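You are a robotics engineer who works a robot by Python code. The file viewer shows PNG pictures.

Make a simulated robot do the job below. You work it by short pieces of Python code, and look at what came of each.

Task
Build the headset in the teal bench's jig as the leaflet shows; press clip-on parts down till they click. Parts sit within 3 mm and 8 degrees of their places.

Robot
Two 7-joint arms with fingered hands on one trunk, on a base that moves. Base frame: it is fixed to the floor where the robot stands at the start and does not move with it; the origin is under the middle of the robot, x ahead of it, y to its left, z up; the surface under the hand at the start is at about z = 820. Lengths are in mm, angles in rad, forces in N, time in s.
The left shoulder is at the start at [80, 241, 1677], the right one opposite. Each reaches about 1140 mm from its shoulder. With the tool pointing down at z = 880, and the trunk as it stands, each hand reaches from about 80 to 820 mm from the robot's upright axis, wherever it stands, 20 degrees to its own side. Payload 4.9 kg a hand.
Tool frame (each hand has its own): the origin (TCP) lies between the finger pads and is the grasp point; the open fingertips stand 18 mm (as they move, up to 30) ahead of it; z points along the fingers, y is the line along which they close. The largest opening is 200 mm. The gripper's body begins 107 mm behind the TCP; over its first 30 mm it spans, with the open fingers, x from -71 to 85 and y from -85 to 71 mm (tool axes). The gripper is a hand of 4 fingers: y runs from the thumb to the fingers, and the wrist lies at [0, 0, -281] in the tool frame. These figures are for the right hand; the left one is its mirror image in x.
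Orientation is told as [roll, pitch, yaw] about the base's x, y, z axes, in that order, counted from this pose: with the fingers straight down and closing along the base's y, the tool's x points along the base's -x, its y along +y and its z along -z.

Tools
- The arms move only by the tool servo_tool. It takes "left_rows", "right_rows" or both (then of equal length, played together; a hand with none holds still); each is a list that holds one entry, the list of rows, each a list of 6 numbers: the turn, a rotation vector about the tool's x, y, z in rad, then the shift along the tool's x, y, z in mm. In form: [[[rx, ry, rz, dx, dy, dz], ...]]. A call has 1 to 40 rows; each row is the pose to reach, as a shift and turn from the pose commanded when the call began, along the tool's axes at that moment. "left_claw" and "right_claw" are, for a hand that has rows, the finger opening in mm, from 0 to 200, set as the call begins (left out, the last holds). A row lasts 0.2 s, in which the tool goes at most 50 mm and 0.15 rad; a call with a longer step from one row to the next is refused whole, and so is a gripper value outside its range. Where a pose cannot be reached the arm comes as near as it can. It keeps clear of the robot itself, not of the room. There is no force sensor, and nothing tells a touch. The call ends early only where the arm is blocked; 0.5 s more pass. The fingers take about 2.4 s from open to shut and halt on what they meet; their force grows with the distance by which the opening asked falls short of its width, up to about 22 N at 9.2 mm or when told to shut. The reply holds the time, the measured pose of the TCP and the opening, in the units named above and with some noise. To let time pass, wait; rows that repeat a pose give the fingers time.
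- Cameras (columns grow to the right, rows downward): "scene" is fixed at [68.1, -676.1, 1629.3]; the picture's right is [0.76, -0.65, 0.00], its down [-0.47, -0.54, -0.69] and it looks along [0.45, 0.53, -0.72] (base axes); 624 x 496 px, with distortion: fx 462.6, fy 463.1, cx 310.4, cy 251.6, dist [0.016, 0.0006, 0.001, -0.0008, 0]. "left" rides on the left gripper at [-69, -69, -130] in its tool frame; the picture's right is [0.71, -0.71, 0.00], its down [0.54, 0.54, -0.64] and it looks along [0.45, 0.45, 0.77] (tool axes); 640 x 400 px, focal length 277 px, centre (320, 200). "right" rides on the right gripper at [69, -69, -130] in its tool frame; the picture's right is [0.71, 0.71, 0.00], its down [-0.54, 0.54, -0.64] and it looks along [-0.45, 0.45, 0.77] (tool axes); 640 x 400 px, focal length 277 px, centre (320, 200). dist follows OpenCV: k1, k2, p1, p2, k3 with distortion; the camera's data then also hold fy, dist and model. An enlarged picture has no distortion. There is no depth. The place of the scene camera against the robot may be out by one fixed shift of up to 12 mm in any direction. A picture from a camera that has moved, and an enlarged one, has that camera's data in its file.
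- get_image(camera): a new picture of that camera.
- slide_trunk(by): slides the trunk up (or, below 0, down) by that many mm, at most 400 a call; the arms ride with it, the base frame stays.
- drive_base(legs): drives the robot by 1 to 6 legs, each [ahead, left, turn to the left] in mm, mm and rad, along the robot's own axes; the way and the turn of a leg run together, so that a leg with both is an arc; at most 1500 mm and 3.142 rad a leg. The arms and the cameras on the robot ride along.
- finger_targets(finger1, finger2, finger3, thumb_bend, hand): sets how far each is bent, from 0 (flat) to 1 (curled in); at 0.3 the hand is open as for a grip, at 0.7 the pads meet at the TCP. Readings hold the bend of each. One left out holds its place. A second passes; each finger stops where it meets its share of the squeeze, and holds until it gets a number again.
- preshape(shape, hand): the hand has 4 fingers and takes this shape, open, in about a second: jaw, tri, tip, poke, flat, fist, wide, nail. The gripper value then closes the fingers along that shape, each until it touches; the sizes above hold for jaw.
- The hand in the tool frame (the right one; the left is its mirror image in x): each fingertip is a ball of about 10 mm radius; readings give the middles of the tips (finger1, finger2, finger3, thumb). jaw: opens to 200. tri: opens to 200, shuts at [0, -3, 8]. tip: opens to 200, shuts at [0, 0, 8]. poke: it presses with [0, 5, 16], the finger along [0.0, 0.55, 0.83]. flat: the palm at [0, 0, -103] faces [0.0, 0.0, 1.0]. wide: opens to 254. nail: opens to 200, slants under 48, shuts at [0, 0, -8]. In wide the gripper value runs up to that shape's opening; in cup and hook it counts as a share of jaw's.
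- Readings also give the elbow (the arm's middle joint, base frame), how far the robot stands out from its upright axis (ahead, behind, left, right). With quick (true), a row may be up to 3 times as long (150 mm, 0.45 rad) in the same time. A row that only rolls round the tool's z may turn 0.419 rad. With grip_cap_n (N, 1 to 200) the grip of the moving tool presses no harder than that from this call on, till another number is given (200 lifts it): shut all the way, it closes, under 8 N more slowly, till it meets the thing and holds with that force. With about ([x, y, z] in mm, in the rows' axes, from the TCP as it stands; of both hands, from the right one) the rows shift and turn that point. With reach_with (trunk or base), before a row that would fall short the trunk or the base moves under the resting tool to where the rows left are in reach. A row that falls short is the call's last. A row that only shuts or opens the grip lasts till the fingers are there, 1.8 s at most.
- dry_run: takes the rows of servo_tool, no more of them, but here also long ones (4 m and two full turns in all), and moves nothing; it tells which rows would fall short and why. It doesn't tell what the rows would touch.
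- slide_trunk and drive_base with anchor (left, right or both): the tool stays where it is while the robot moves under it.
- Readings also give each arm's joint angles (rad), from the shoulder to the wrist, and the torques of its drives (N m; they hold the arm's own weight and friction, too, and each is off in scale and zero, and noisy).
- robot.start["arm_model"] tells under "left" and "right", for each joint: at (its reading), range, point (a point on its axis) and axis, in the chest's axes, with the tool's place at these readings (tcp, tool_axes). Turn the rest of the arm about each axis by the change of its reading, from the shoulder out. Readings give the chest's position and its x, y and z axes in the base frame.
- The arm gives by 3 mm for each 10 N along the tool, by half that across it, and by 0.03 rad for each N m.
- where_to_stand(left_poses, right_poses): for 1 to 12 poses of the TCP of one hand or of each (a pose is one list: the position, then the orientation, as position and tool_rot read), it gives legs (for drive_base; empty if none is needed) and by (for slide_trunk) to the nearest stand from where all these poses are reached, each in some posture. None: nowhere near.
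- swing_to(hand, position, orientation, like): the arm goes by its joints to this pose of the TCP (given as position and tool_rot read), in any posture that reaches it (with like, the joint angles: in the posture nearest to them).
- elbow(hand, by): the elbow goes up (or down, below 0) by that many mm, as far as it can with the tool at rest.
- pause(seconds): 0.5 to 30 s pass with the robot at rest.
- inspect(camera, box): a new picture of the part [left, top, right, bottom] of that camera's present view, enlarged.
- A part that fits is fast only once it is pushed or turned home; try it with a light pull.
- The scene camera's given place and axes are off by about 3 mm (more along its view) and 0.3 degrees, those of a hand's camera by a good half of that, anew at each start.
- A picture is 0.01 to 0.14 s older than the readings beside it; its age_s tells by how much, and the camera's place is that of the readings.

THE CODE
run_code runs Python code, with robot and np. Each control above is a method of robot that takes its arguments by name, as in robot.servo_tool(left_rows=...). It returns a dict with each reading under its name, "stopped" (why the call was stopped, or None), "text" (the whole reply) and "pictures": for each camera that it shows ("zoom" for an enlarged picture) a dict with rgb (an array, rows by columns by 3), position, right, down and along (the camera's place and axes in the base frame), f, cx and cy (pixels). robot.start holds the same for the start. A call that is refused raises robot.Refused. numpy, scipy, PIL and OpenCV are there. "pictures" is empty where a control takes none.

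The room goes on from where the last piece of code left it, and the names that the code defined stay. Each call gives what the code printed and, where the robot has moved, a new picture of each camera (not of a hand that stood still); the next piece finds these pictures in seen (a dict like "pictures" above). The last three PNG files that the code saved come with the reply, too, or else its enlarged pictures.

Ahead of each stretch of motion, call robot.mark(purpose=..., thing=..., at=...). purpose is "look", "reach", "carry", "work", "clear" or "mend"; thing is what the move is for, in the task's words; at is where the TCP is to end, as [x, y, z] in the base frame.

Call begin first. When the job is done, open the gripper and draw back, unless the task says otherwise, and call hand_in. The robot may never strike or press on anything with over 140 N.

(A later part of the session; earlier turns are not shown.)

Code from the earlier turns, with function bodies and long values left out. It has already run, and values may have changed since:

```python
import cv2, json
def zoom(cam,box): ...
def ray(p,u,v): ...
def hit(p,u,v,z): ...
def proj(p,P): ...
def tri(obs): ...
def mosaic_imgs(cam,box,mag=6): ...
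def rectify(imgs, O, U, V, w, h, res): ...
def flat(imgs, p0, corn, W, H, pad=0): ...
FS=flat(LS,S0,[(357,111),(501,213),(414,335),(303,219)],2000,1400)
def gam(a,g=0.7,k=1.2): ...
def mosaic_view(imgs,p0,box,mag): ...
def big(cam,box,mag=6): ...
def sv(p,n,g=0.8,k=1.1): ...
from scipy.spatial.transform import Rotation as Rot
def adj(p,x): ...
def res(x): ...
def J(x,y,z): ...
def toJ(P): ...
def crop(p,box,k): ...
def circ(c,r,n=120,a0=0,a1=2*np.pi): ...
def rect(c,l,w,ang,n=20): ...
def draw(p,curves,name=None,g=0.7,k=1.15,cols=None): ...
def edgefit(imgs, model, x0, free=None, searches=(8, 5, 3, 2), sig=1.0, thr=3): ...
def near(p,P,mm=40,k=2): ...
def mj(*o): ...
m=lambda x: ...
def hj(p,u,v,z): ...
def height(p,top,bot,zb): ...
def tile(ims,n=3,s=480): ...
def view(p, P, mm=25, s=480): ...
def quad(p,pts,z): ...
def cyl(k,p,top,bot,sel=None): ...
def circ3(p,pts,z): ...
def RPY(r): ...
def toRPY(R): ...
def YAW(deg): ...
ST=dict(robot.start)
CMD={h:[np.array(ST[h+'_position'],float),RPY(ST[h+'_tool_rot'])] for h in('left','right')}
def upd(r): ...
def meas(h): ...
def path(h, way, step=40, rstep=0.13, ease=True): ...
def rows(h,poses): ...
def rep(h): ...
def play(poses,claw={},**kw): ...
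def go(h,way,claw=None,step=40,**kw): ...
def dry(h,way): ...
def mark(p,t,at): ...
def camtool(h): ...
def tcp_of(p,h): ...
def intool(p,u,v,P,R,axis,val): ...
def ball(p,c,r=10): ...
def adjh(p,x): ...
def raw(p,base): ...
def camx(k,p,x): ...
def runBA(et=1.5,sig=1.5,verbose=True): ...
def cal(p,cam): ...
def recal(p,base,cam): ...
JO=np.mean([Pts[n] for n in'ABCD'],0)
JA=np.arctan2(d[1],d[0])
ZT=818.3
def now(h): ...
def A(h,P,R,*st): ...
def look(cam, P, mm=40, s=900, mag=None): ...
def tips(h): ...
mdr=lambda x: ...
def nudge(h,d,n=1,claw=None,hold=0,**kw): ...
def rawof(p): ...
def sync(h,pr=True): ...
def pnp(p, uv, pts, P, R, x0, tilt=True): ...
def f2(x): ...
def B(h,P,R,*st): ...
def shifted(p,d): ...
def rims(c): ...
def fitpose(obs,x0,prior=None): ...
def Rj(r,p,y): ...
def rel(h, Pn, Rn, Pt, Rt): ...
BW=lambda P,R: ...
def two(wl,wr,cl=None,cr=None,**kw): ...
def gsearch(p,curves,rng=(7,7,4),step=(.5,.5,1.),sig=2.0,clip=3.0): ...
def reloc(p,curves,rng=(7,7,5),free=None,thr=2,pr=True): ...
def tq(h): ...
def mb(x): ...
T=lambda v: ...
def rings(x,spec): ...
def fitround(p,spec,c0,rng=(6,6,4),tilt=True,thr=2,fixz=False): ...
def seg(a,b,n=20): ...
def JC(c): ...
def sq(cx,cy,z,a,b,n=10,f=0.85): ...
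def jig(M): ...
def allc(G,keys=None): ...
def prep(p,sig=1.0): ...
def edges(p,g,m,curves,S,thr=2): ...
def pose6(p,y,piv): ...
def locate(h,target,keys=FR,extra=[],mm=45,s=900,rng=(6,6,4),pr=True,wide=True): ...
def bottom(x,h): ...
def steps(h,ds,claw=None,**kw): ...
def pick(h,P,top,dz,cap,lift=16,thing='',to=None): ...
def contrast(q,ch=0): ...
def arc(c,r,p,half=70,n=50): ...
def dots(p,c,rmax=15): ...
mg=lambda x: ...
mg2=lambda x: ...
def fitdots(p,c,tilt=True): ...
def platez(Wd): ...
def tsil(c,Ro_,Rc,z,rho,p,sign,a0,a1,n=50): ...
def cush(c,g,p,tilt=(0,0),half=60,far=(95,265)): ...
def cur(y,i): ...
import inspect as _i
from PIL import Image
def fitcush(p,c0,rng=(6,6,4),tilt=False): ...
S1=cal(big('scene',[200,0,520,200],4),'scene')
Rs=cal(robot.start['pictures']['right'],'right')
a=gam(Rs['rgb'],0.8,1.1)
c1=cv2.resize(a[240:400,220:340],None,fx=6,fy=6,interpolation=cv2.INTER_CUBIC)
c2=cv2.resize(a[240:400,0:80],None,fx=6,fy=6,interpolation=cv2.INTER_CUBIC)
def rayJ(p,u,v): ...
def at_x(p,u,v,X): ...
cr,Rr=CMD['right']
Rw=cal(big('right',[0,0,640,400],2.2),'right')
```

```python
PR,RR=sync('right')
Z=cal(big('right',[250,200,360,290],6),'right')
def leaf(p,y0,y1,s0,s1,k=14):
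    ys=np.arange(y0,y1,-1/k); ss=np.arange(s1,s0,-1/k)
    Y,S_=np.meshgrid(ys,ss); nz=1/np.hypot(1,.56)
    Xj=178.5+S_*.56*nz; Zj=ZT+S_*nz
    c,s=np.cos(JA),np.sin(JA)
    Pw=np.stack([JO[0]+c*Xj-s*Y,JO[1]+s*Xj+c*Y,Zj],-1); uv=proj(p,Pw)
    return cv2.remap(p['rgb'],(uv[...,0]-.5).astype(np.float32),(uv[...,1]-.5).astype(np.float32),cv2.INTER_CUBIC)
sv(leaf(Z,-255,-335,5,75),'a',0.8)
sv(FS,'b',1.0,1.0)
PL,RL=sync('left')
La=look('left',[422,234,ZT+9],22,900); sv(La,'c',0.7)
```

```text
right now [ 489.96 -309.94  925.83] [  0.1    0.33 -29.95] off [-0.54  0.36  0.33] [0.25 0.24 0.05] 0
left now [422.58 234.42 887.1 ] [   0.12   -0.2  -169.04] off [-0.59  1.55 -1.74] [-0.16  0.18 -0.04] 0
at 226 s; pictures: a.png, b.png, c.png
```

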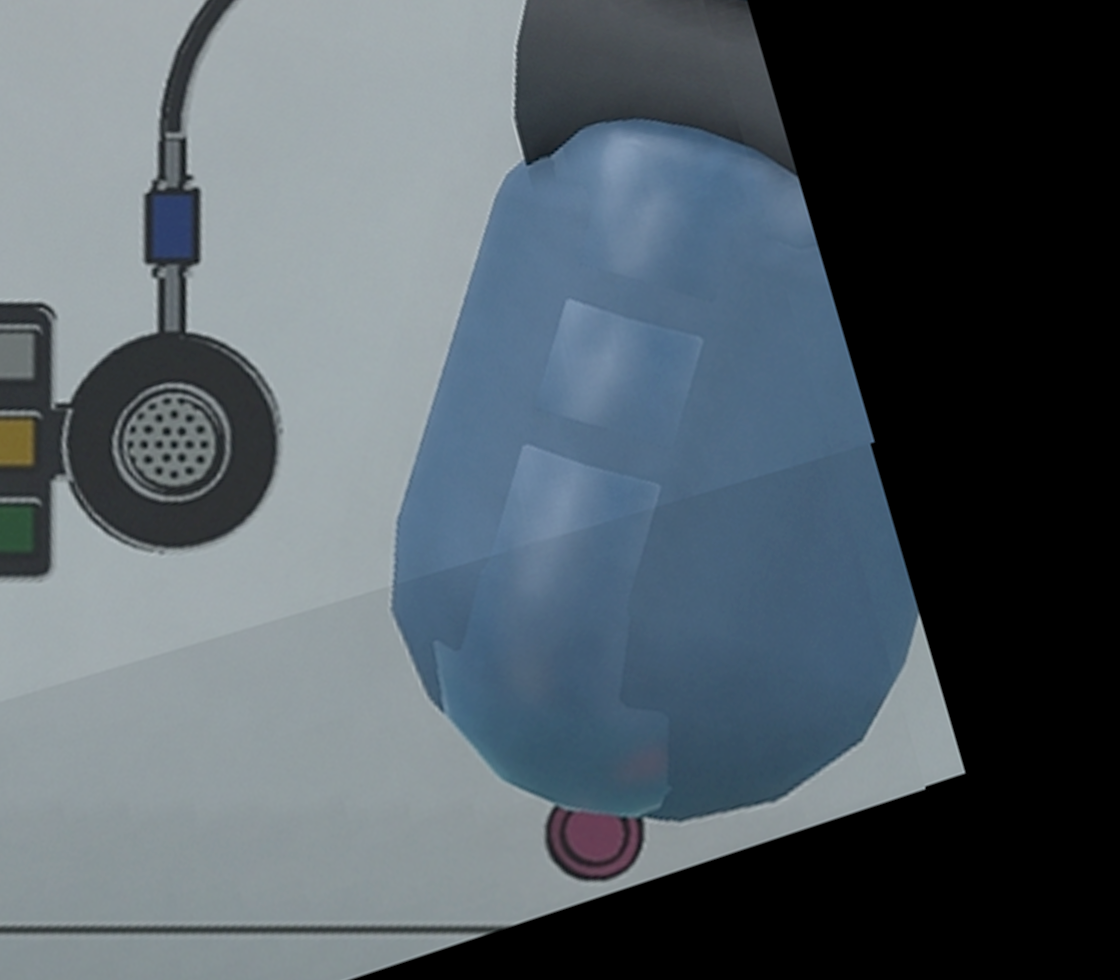

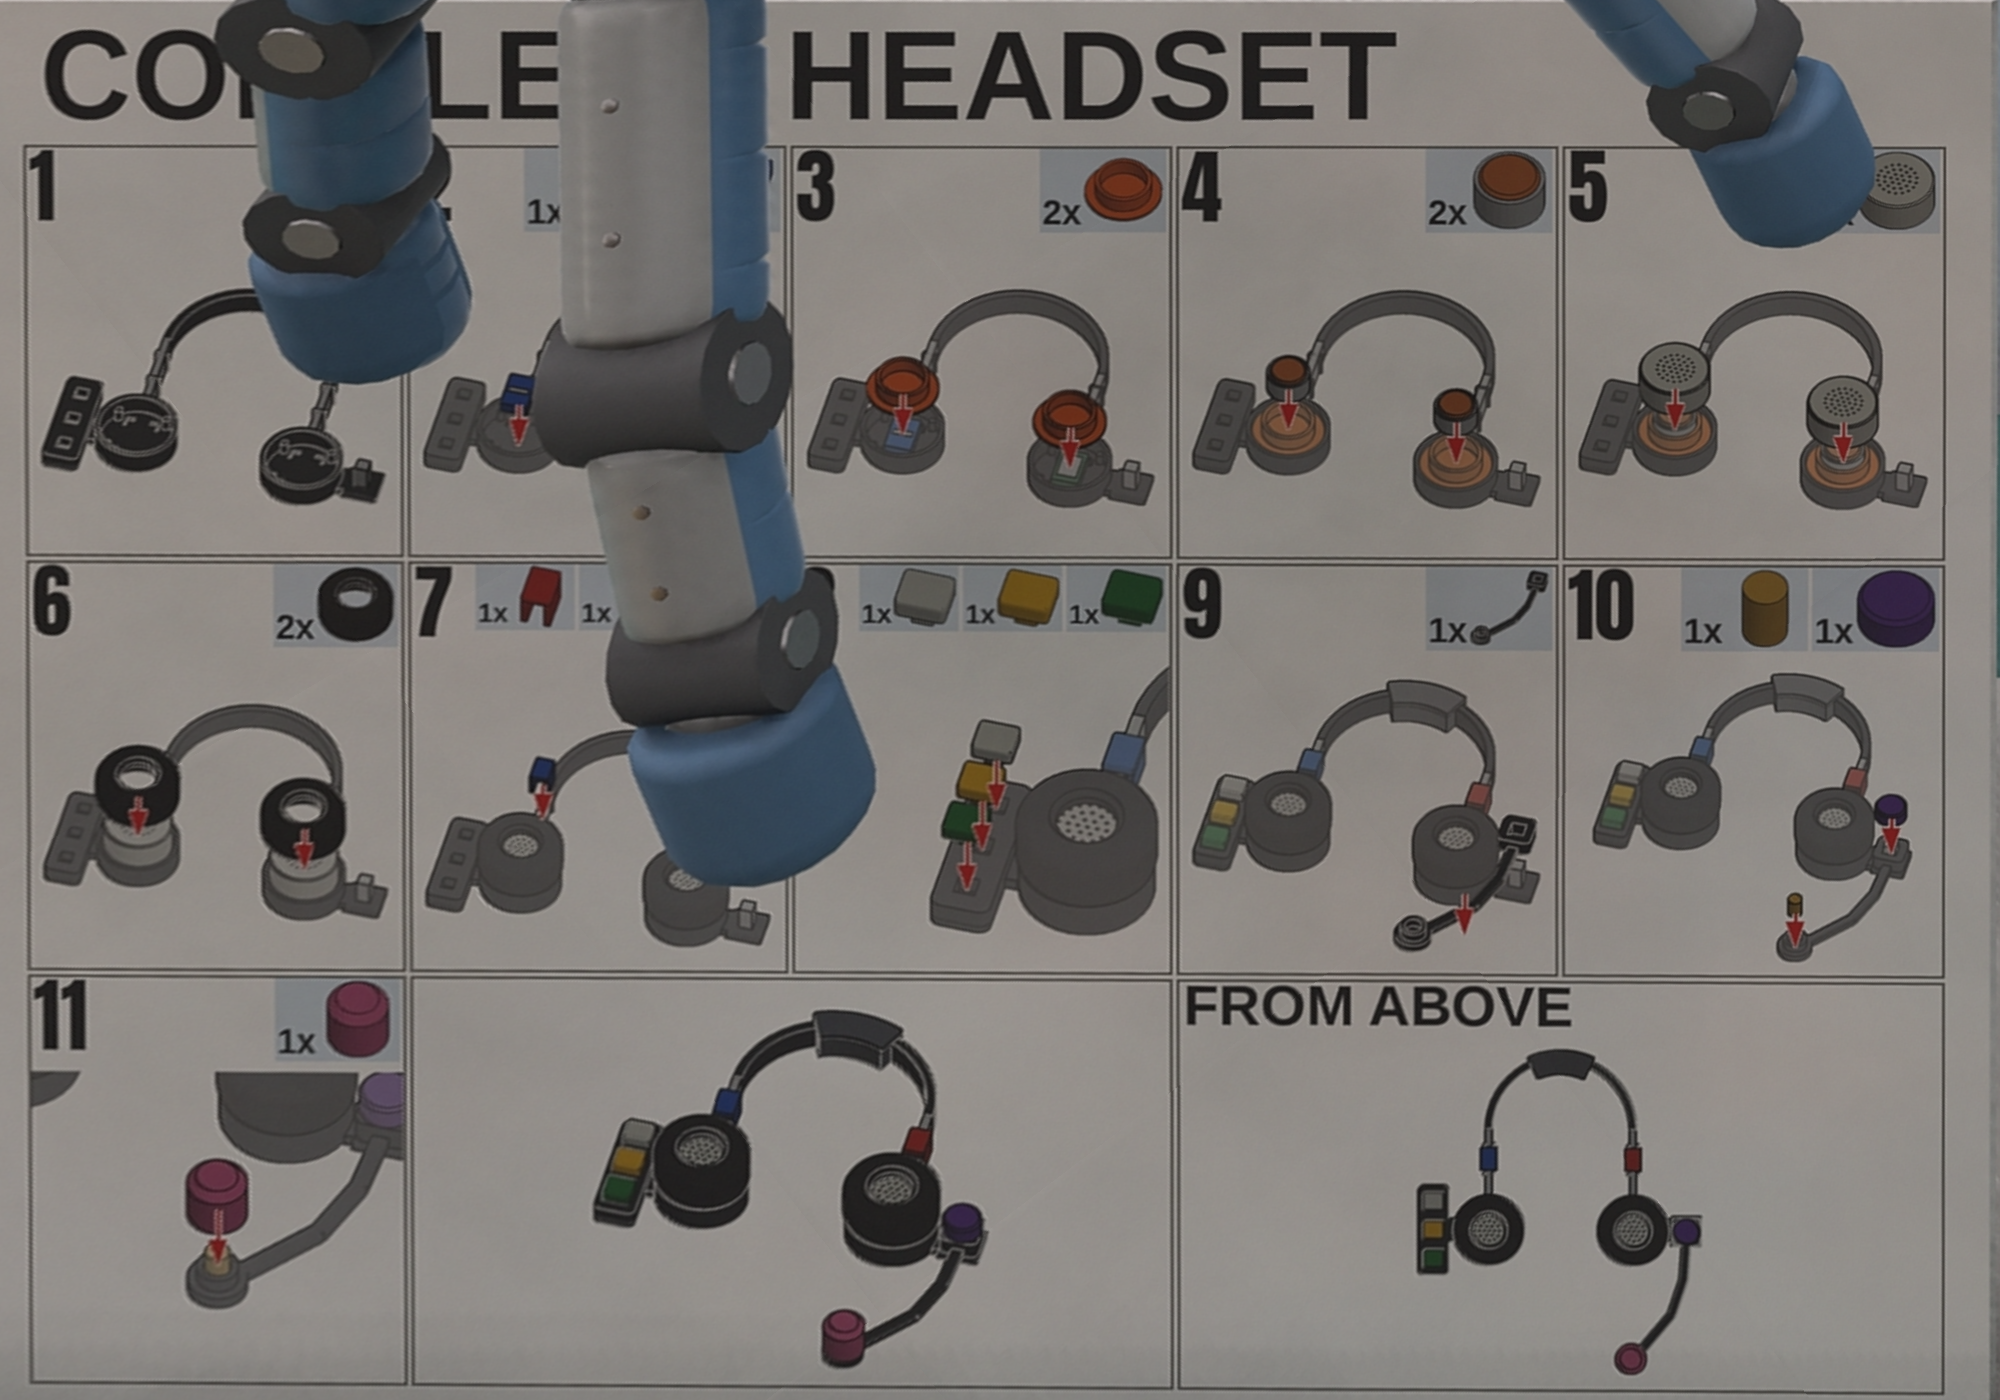

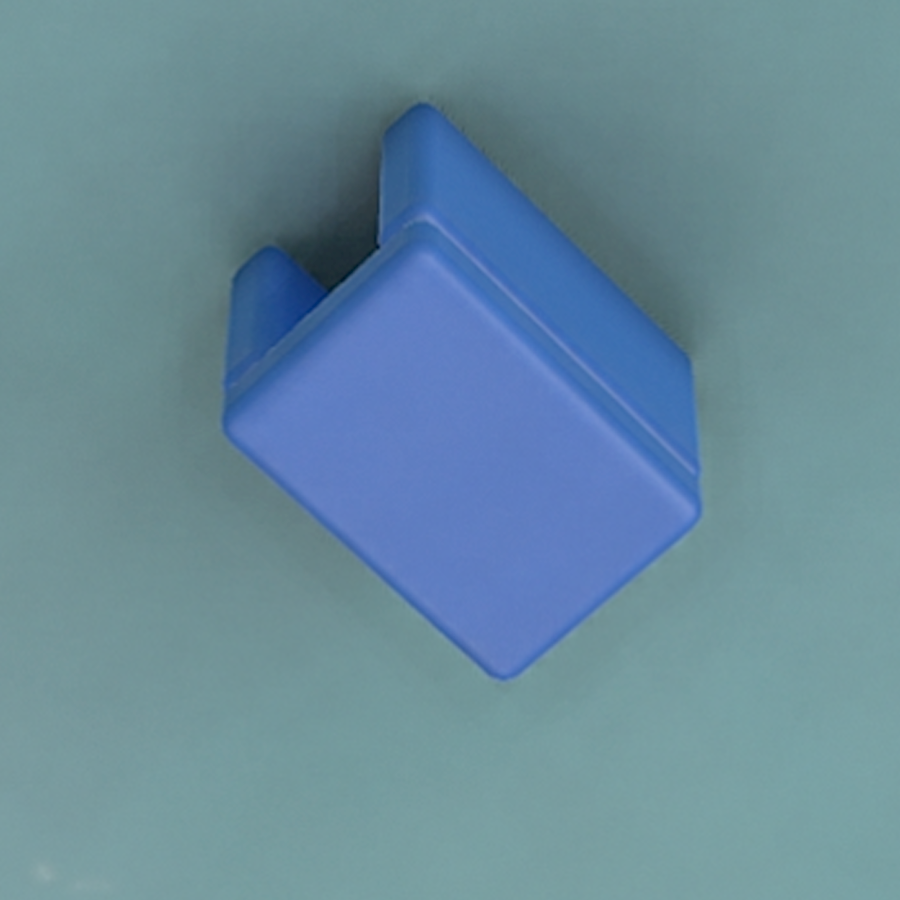

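```python
print(toJ(Z['position']))
Z=cal(big('right',[255,215,330,280],6),'right')
im=leaf(Z,-240,-290,25,85,18); sv(im,'a',0.8)
Ra=look('right',[527,-316,ZT+12],20,800); sv(Ra,'b',0.8)
sv(cv2.resize(FS[560:940,850:1170],None,fx=3,fy=3,interpolation=cv2.INTER_CUBIC),'c',0.7,1.1)
```

```text
[  -8.211 -331.362 1056.012]
at 226 s; pictures: a.png, b.png, c.png
```

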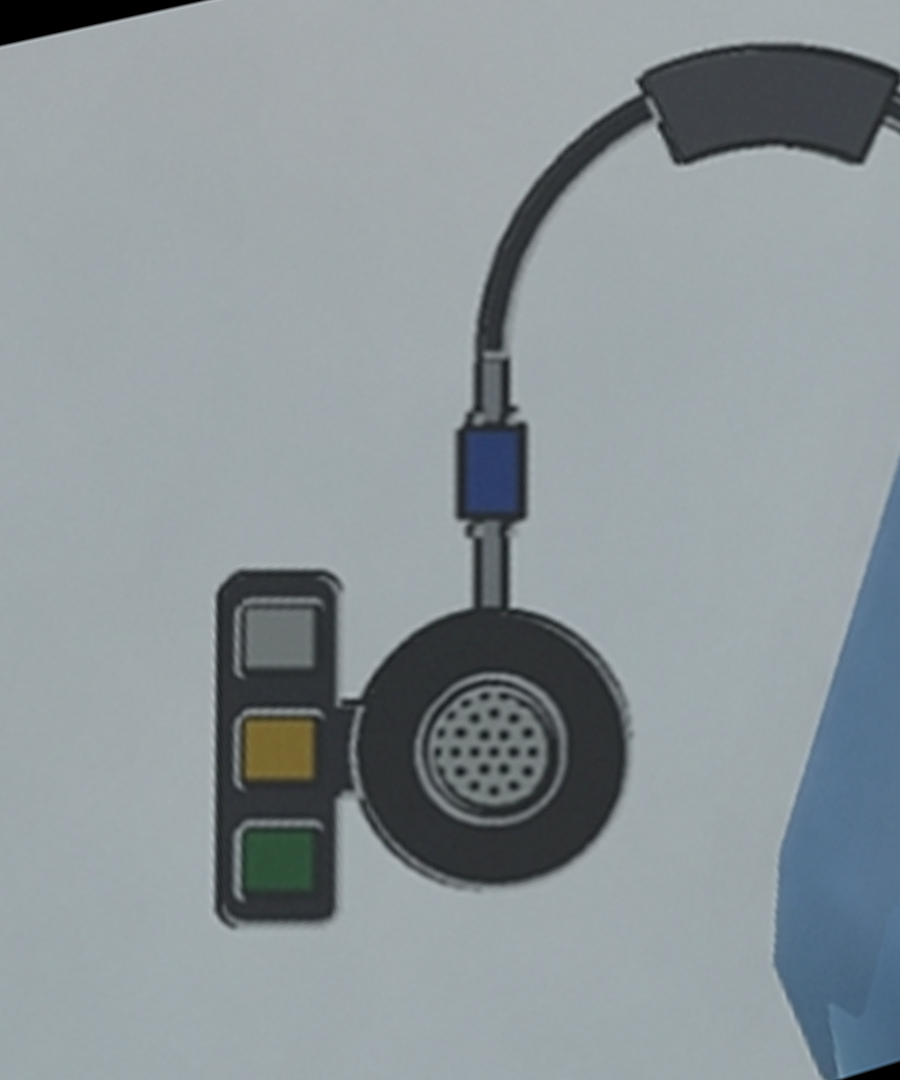

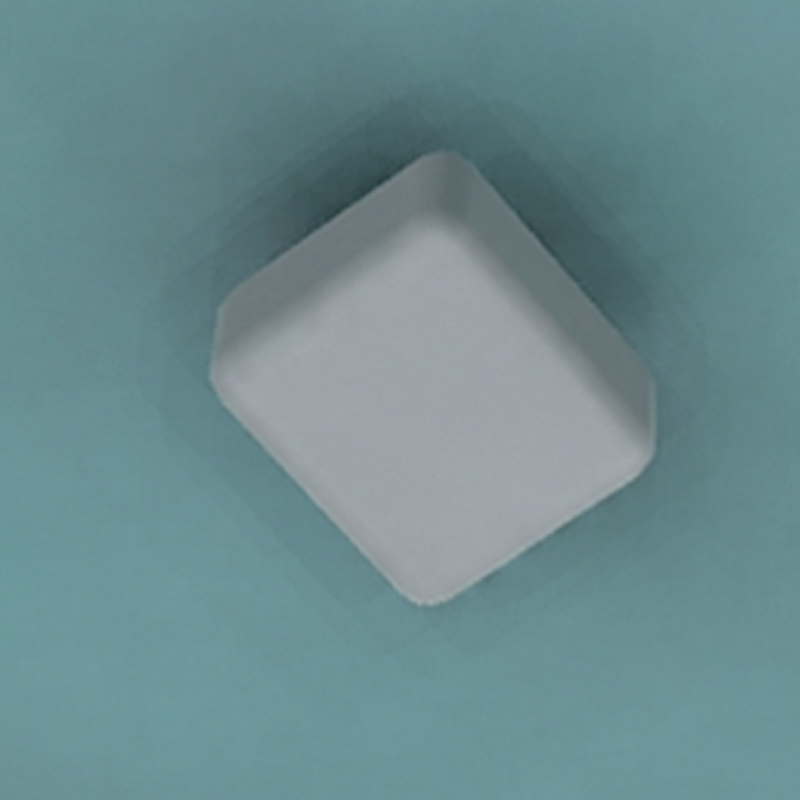

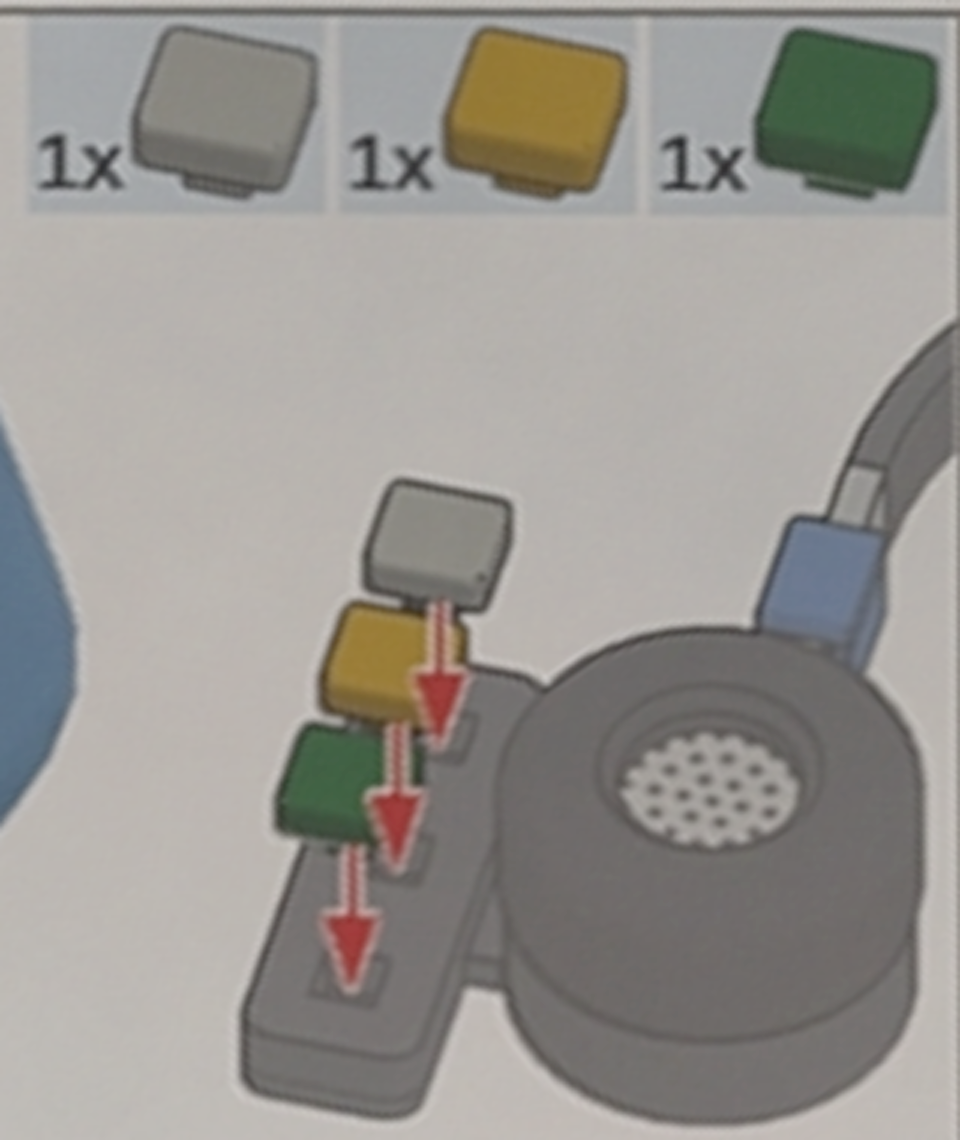

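```python
def seg(a,b,n=14,m=.15): 
    t=np.linspace(m,1-m,n)[:,None]; return np.array(a,float)*(1-t)+np.array(b,float)*t
def frame(x):
    return np.array(x[:3],float),Rot.from_euler('xyz',x[3:6]).as_matrix()
def rbox(x,dims,r,p,skip=()):
    # silhouette of a rounded box; x: pose of the TOP centre; dims L,W,H
    c,Rb=frame(x); L_,W_,H_=dims; cam=Rb.T@(p['position']-c); ctr=np.array([0,0,-H_/2]); hs=np.array([L_,W_,H_])/2; out=[]; nm=[]
    for ax in range(3):
        a,b=[k for k in range(3) if k!=ax]
        for sa in(1,-1):
            for sb in(1,-1):
                e=ctr.copy(); e[a]+=sa*(hs[a]-r); e[b]+=sb*(hs[b]-r); d=cam-e; d[ax]=0
                n=np.zeros(3); n[a],n[b]=-d[b],d[a]; n/=np.linalg.norm(n)
                if n[a]*sa<0 and n[b]*sb<0: n=-n
                if n[a]*sa>=0 and n[b]*sb>=0:
                    u=np.zeros(3); u[ax]=hs[ax]-r; key=(ax,sa,sb)
                    if key in skip: continue
                    out.append(c+seg(e+n*r-u,e+n*r+u,16 if ax<2 else 8,.08)@Rb.T); nm.append(key)
    return out,nm
print(hit(La,225,420,ZT+16),hit(La,505,680,ZT+16),hit(La,702,510,ZT+16),hit(La,422,103,ZT))
x0=np.array([422.3,234.3,ZT+17,0,0,np.radians(11)])
cs,nm=rbox(x0,(20,13.3,17),1,La); print(nm)
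draw(La,cs,'a')
```

```text
[411.865 228.134 834.3  ] [430.779 231.373 834.3  ] [428.288 244.239 834.3  ] [409.753 240.558 818.3  ]
[(0, 1, -1), (0, -1, 1), (1, 1, 1), (1, -1, -1), (2, 1, 1), (2, -1, -1)]
at 226 s; pictures: a.png
```

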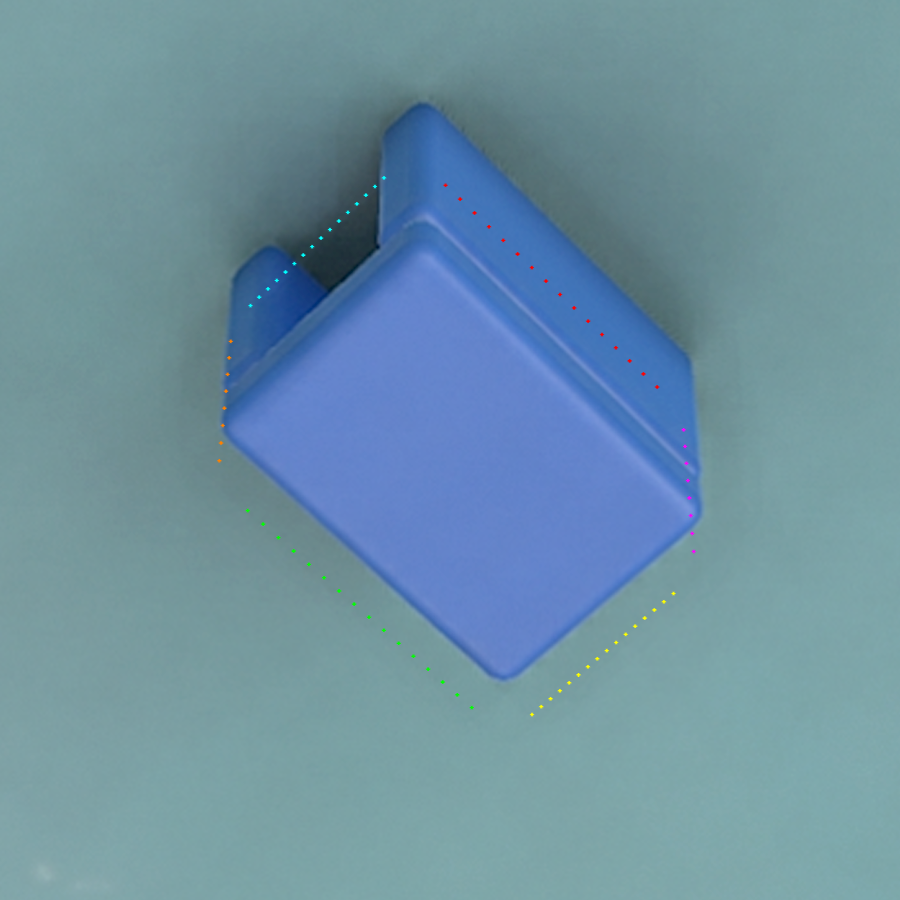

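```python
def clipc(x,dims,p,r=1.0):
    cs,nm=rbox(x,dims,r,p); out=[]
    for c,k in zip(cs,nm):
        if k[0]==1 and k[2]==-1:   # bottom edge of an end face: only the two legs
            a,b=c[0],c[-1]; out+= [seg(a,a+(b-a)*.1,3,0),seg(b+(a-b)*.1,b,3,0)]
        else: out.append(c)
    return out
x0=np.array([420.2,236.2,ZT+17,0,0,np.radians(10),20,13.3,17])
f=lambda x:clipc(np.r_[x[:2],ZT+x[8],x[3:6]],x[6:9],La)
x,e=edgefit([La],f,x0,free=[0,1,5,6,7,8],searches=(14,8,4,2),thr=1.5); print(x.round(2),np.degrees(x[5]),e)
draw(La,f(x),'a'); CLD=x[6:9].copy(); xb=np.r_[x[:2],ZT+x[8],x[3:6]]
print('slot', [ (Rot.from_euler('z',-x[5]).apply(hit(La,u,v,ZT+.5)-xb[:3])).round(2) for u,v in((383,135),(272,246),(300,268),(232,280))])
```

```text
[420.15 236.03 835.3    0.     0.     0.18  19.76  13.79  16.8 ] 10.408043038211025 (0.04, 67, 70)
slot [array([ -9.73,   3.99, -16.3 ]), array([ -9.49,  -3.98, -16.3 ]), array([ -7.72,  -3.82, -16.3 ]), array([ -9.63,  -6.7 , -16.3 ])]
at 226 s; pictures: a.png
```

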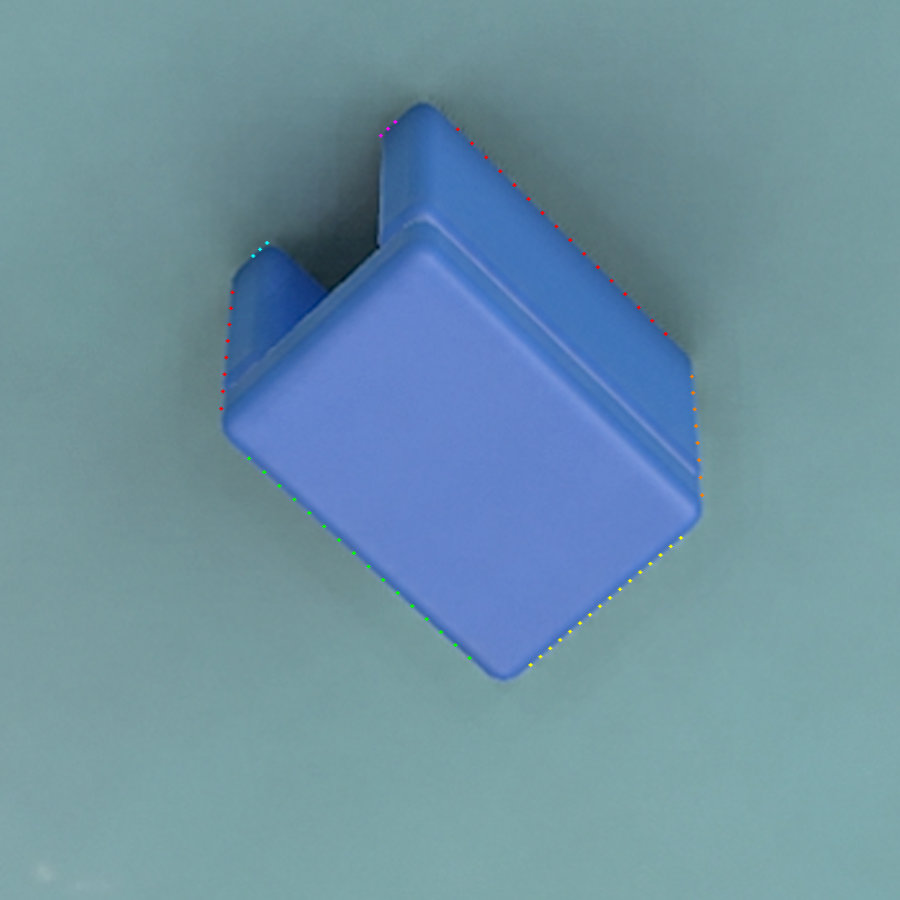

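```python
mark('reach','blue clip',[xb[0],xb[1],ZT+22])
r=upd(robot.finger_targets(finger1=0.0,finger3=0.22,finger2=0.635,thumb_bend=0.635,hand='left')); tips('left'); print(ST['left_shape'])
PL2,RL2=sync('left')
Lb=look('left',[420,236,ZT+25],50,900); sv(Lb,'a')
```

```text
left w 69.0 [[-79.1, -0.3, 10.6], [-0.3, 34.0, 10.4], [79.1, 0.4, 10.9], [-0.3, -28.2, 8.1]] [0.42, 0.6, 0.42, 0.63]
fingers
left now [421.9  233.94 888.82] [  -0.02   -0.13 -169.12] off [-1.28  1.08 -0.02] [-0.01  0.13 -0.12] 0
at 227 s; pictures: scene, left, a.png
```

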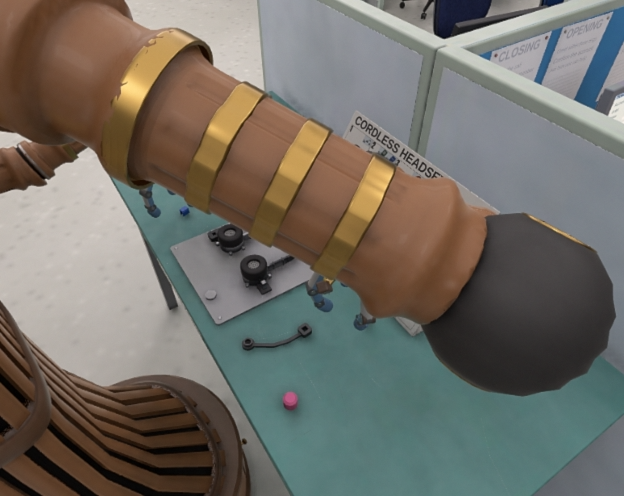

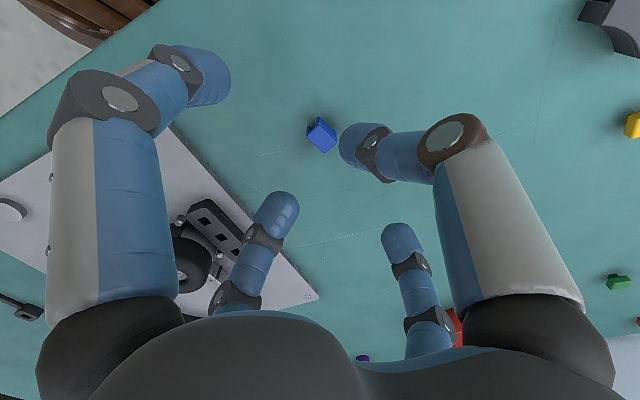

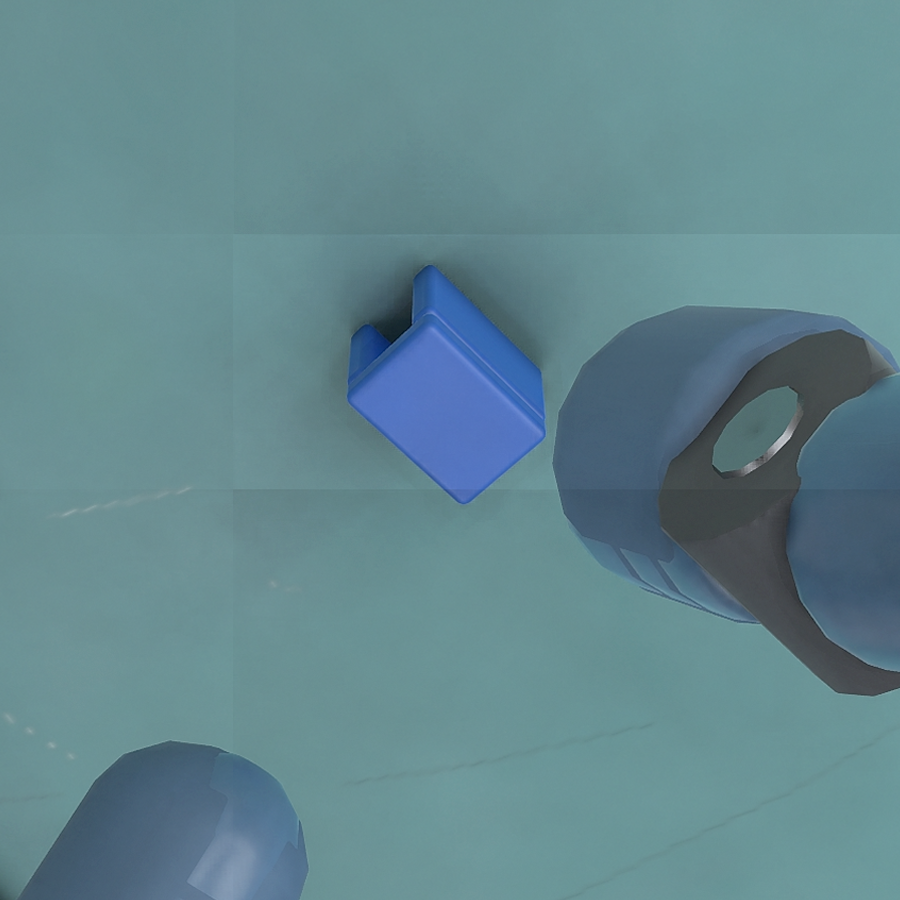

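```python
print(r['text'])
g=robot.get_image(camera='left'); print(g['text'])
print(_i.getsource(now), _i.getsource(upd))
sv(g['pictures']['left']['rgb'],'a')
```

```text
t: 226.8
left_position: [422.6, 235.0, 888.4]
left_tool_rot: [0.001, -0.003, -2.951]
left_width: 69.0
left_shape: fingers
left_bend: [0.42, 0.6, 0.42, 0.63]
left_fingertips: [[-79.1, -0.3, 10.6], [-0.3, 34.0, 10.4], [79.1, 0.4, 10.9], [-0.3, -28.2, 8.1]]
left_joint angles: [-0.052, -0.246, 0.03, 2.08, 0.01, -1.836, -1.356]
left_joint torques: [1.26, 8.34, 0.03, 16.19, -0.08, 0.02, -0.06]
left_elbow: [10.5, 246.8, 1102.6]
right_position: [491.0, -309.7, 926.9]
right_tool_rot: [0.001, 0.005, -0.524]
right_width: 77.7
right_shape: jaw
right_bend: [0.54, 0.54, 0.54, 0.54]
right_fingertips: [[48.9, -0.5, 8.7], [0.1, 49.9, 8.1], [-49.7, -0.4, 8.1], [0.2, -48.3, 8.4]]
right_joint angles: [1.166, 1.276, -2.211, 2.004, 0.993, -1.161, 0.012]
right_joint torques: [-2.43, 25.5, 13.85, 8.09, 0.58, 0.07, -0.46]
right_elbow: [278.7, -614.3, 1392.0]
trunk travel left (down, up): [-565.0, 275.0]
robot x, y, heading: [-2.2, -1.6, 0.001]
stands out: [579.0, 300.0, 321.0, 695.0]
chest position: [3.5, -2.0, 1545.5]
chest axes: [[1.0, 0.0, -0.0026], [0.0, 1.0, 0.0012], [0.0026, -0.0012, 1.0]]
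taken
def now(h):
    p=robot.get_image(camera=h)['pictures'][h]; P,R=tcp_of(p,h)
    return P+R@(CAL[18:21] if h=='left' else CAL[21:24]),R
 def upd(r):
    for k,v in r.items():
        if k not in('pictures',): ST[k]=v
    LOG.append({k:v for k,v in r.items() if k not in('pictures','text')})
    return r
at 227 s; pictures: a.png
```

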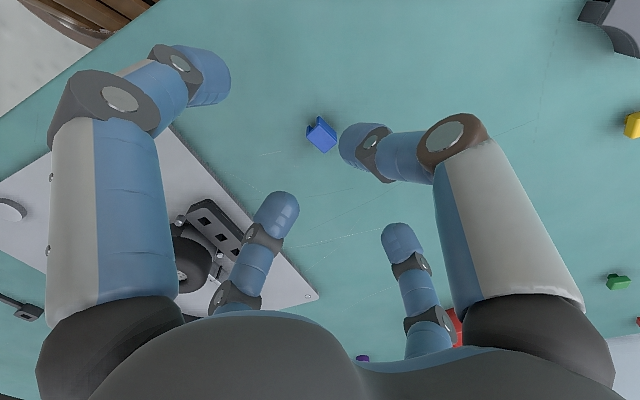

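```python
tgt=np.array([xb[0],xb[1],ZT+30])
cl,Rl=CMD['left']; d=tgt-PL; print(d)
go('left',[(cl+d+[0,0,16],Rl,12),(cl+d,Rl,8)]); tips('left')
PL,RL=sync('left'); tips('left')
La=look('left',[420,236,ZT+12],30,900)
x,e=edgefit([La],lambda x:clipc(x,CLD,La),xb,free=[0,1,2,5],searches=(24,14,8,4,2),thr=1.5); print(x.round(2),np.degrees(x[5]),e, x[:3]-PL)
draw(La,clipc(x,CLD,La),'a')
```

```text
[ -2.434   1.615 -38.805]
left t 228.1 pos [419.9 236.  850.1] rot [   0.06   -0.17 -169.08] err [-0.8  1.5  0.1] [-0.09  0.16 -0.08] w 105.5 stop None
left w 105.5 [[-116.8, -0.3, 2.2], [0.5, 27.2, 7.7], [111.1, -0.4, 5.7], [0.3, -26.9, 7.6]] [0.26, 0.63, 0.29, 0.63]
left now [419.28 235.26 849.59] [   0.02   -0.2  -169.09] off [-1.46  0.77 -0.45] [-0.06  0.2  -0.09] 0
left w 105.5 [[-116.8, -0.3, 2.2], [0.5, 27.2, 7.7], [111.1, -0.4, 5.7], [0.3, -26.9, 7.6]] [0.26, 0.63, 0.29, 0.63]
[419.61 235.81 837.     0.     0.     0.18] 10.326164292848686 (0.02, 65, 68) [  0.327   0.553 -12.588]
at 228 s; pictures: scene, left, a.png
```

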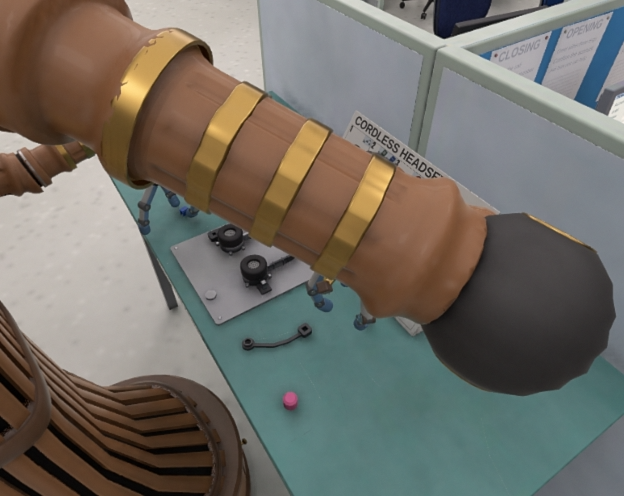

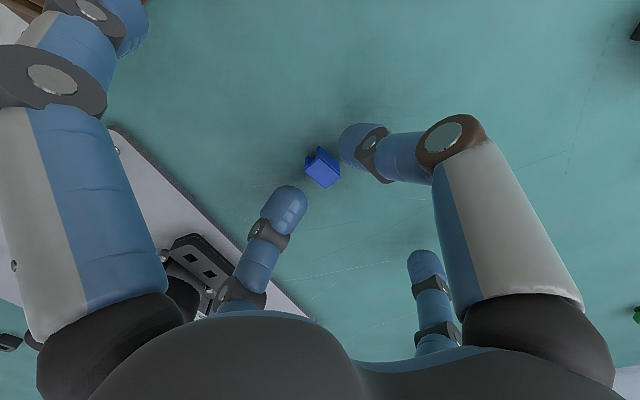

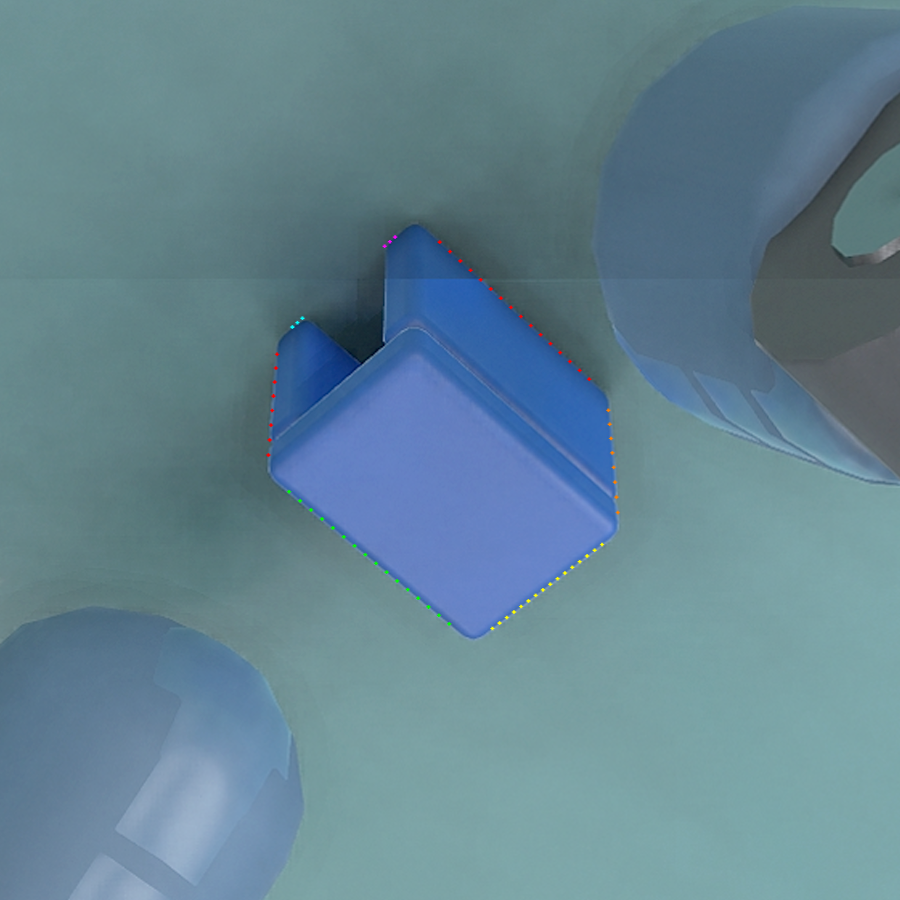

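```python
steps('left',[[0.2,0.3,-4],[0.3,0.5,-7],[0.3,0.5,-9.2]]); tips('left')
r=upd(robot.finger_targets(finger2=0.8,thumb_bend=0.8,hand='left')); tips('left')
PL,RL=sync('left')
La=look('left',[420,236,ZT+12],30,900); sv(La,'a')
```

```text
left t 229.2 pos [420.4 235.9 840.9] rot [   0.06   -0.17 -169.08] err [-0.6  0.9  0.1] [-0.09  0.16 -0.08] w 127.3 stop None
left w 127.3 [[-139.1, -0.2, -9.4], [0.5, 27.2, 7.7], [121.3, -0.3, 1.8], [0.3, -26.9, 7.6]] [0.1, 0.63, 0.23, 0.63]
left w 125.7 [[-139.0, 0.0, -9.6], [-0.2, 18.4, 5.7], [121.3, -0.3, 1.8], [0.2, -10.3, 7.2]] [0.08, 0.68, 0.23, 0.69]
left now [418.91 236.66 841.4 ] [   0.08   -0.17 -169.08] off [-2.14  1.68  0.56] [-0.11  0.15 -0.08] 0
at 230 s; pictures: scene, left, a.png
```

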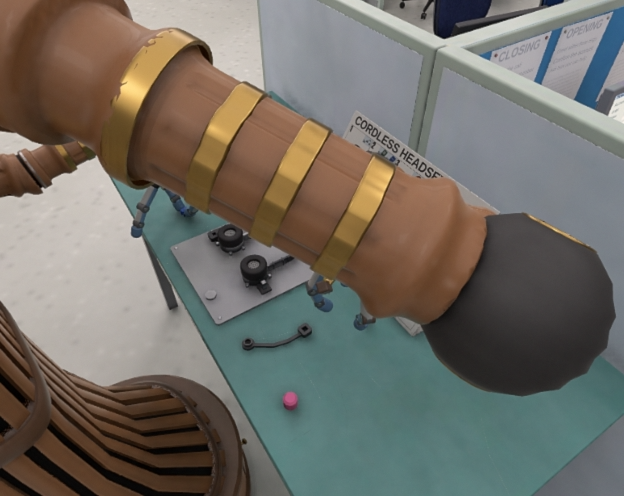

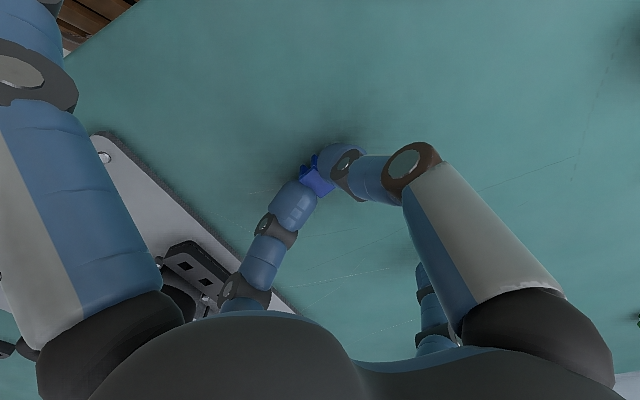

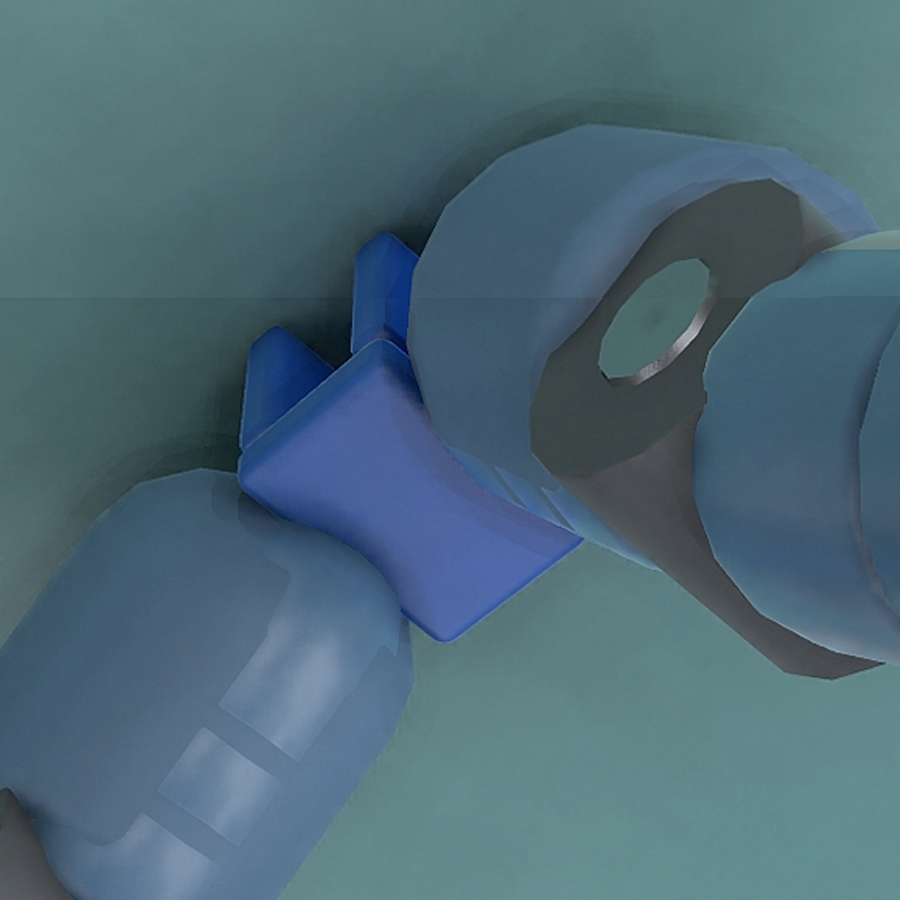

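```python
tc=J(45.7,60.2,841.1+3.3)
mark('carry','blue clip',tc+[0,0,5])
steps('left',[[0,0,3],[0,0,8],[0,0,16],[0,0,26]]); tips('left')
PL,RL=sync('left')
La=look('left',PL-[0,0,12],30,900); sv(La,'a')
```

```text
left t 231.6 pos [420.9 236.5 868. ] rot [   0.06   -0.17 -169.08] err [-0.1  1.5  1.2] [-0.09  0.16 -0.08] w 125.7 stop None
left w 125.7 [[-139.0, 0.0, -9.6], [0.7, 18.8, 4.9], [121.3, -0.3, 1.8], [0.2, -10.3, 7.2]] [0.08, 0.68, 0.23, 0.69]
left now [419.54 236.93 866.95] [   0.02   -0.15 -169.06] off [-1.51  1.95  0.11] [-0.05  0.14 -0.06] 0
at 232 s; pictures: scene, left, a.png
```

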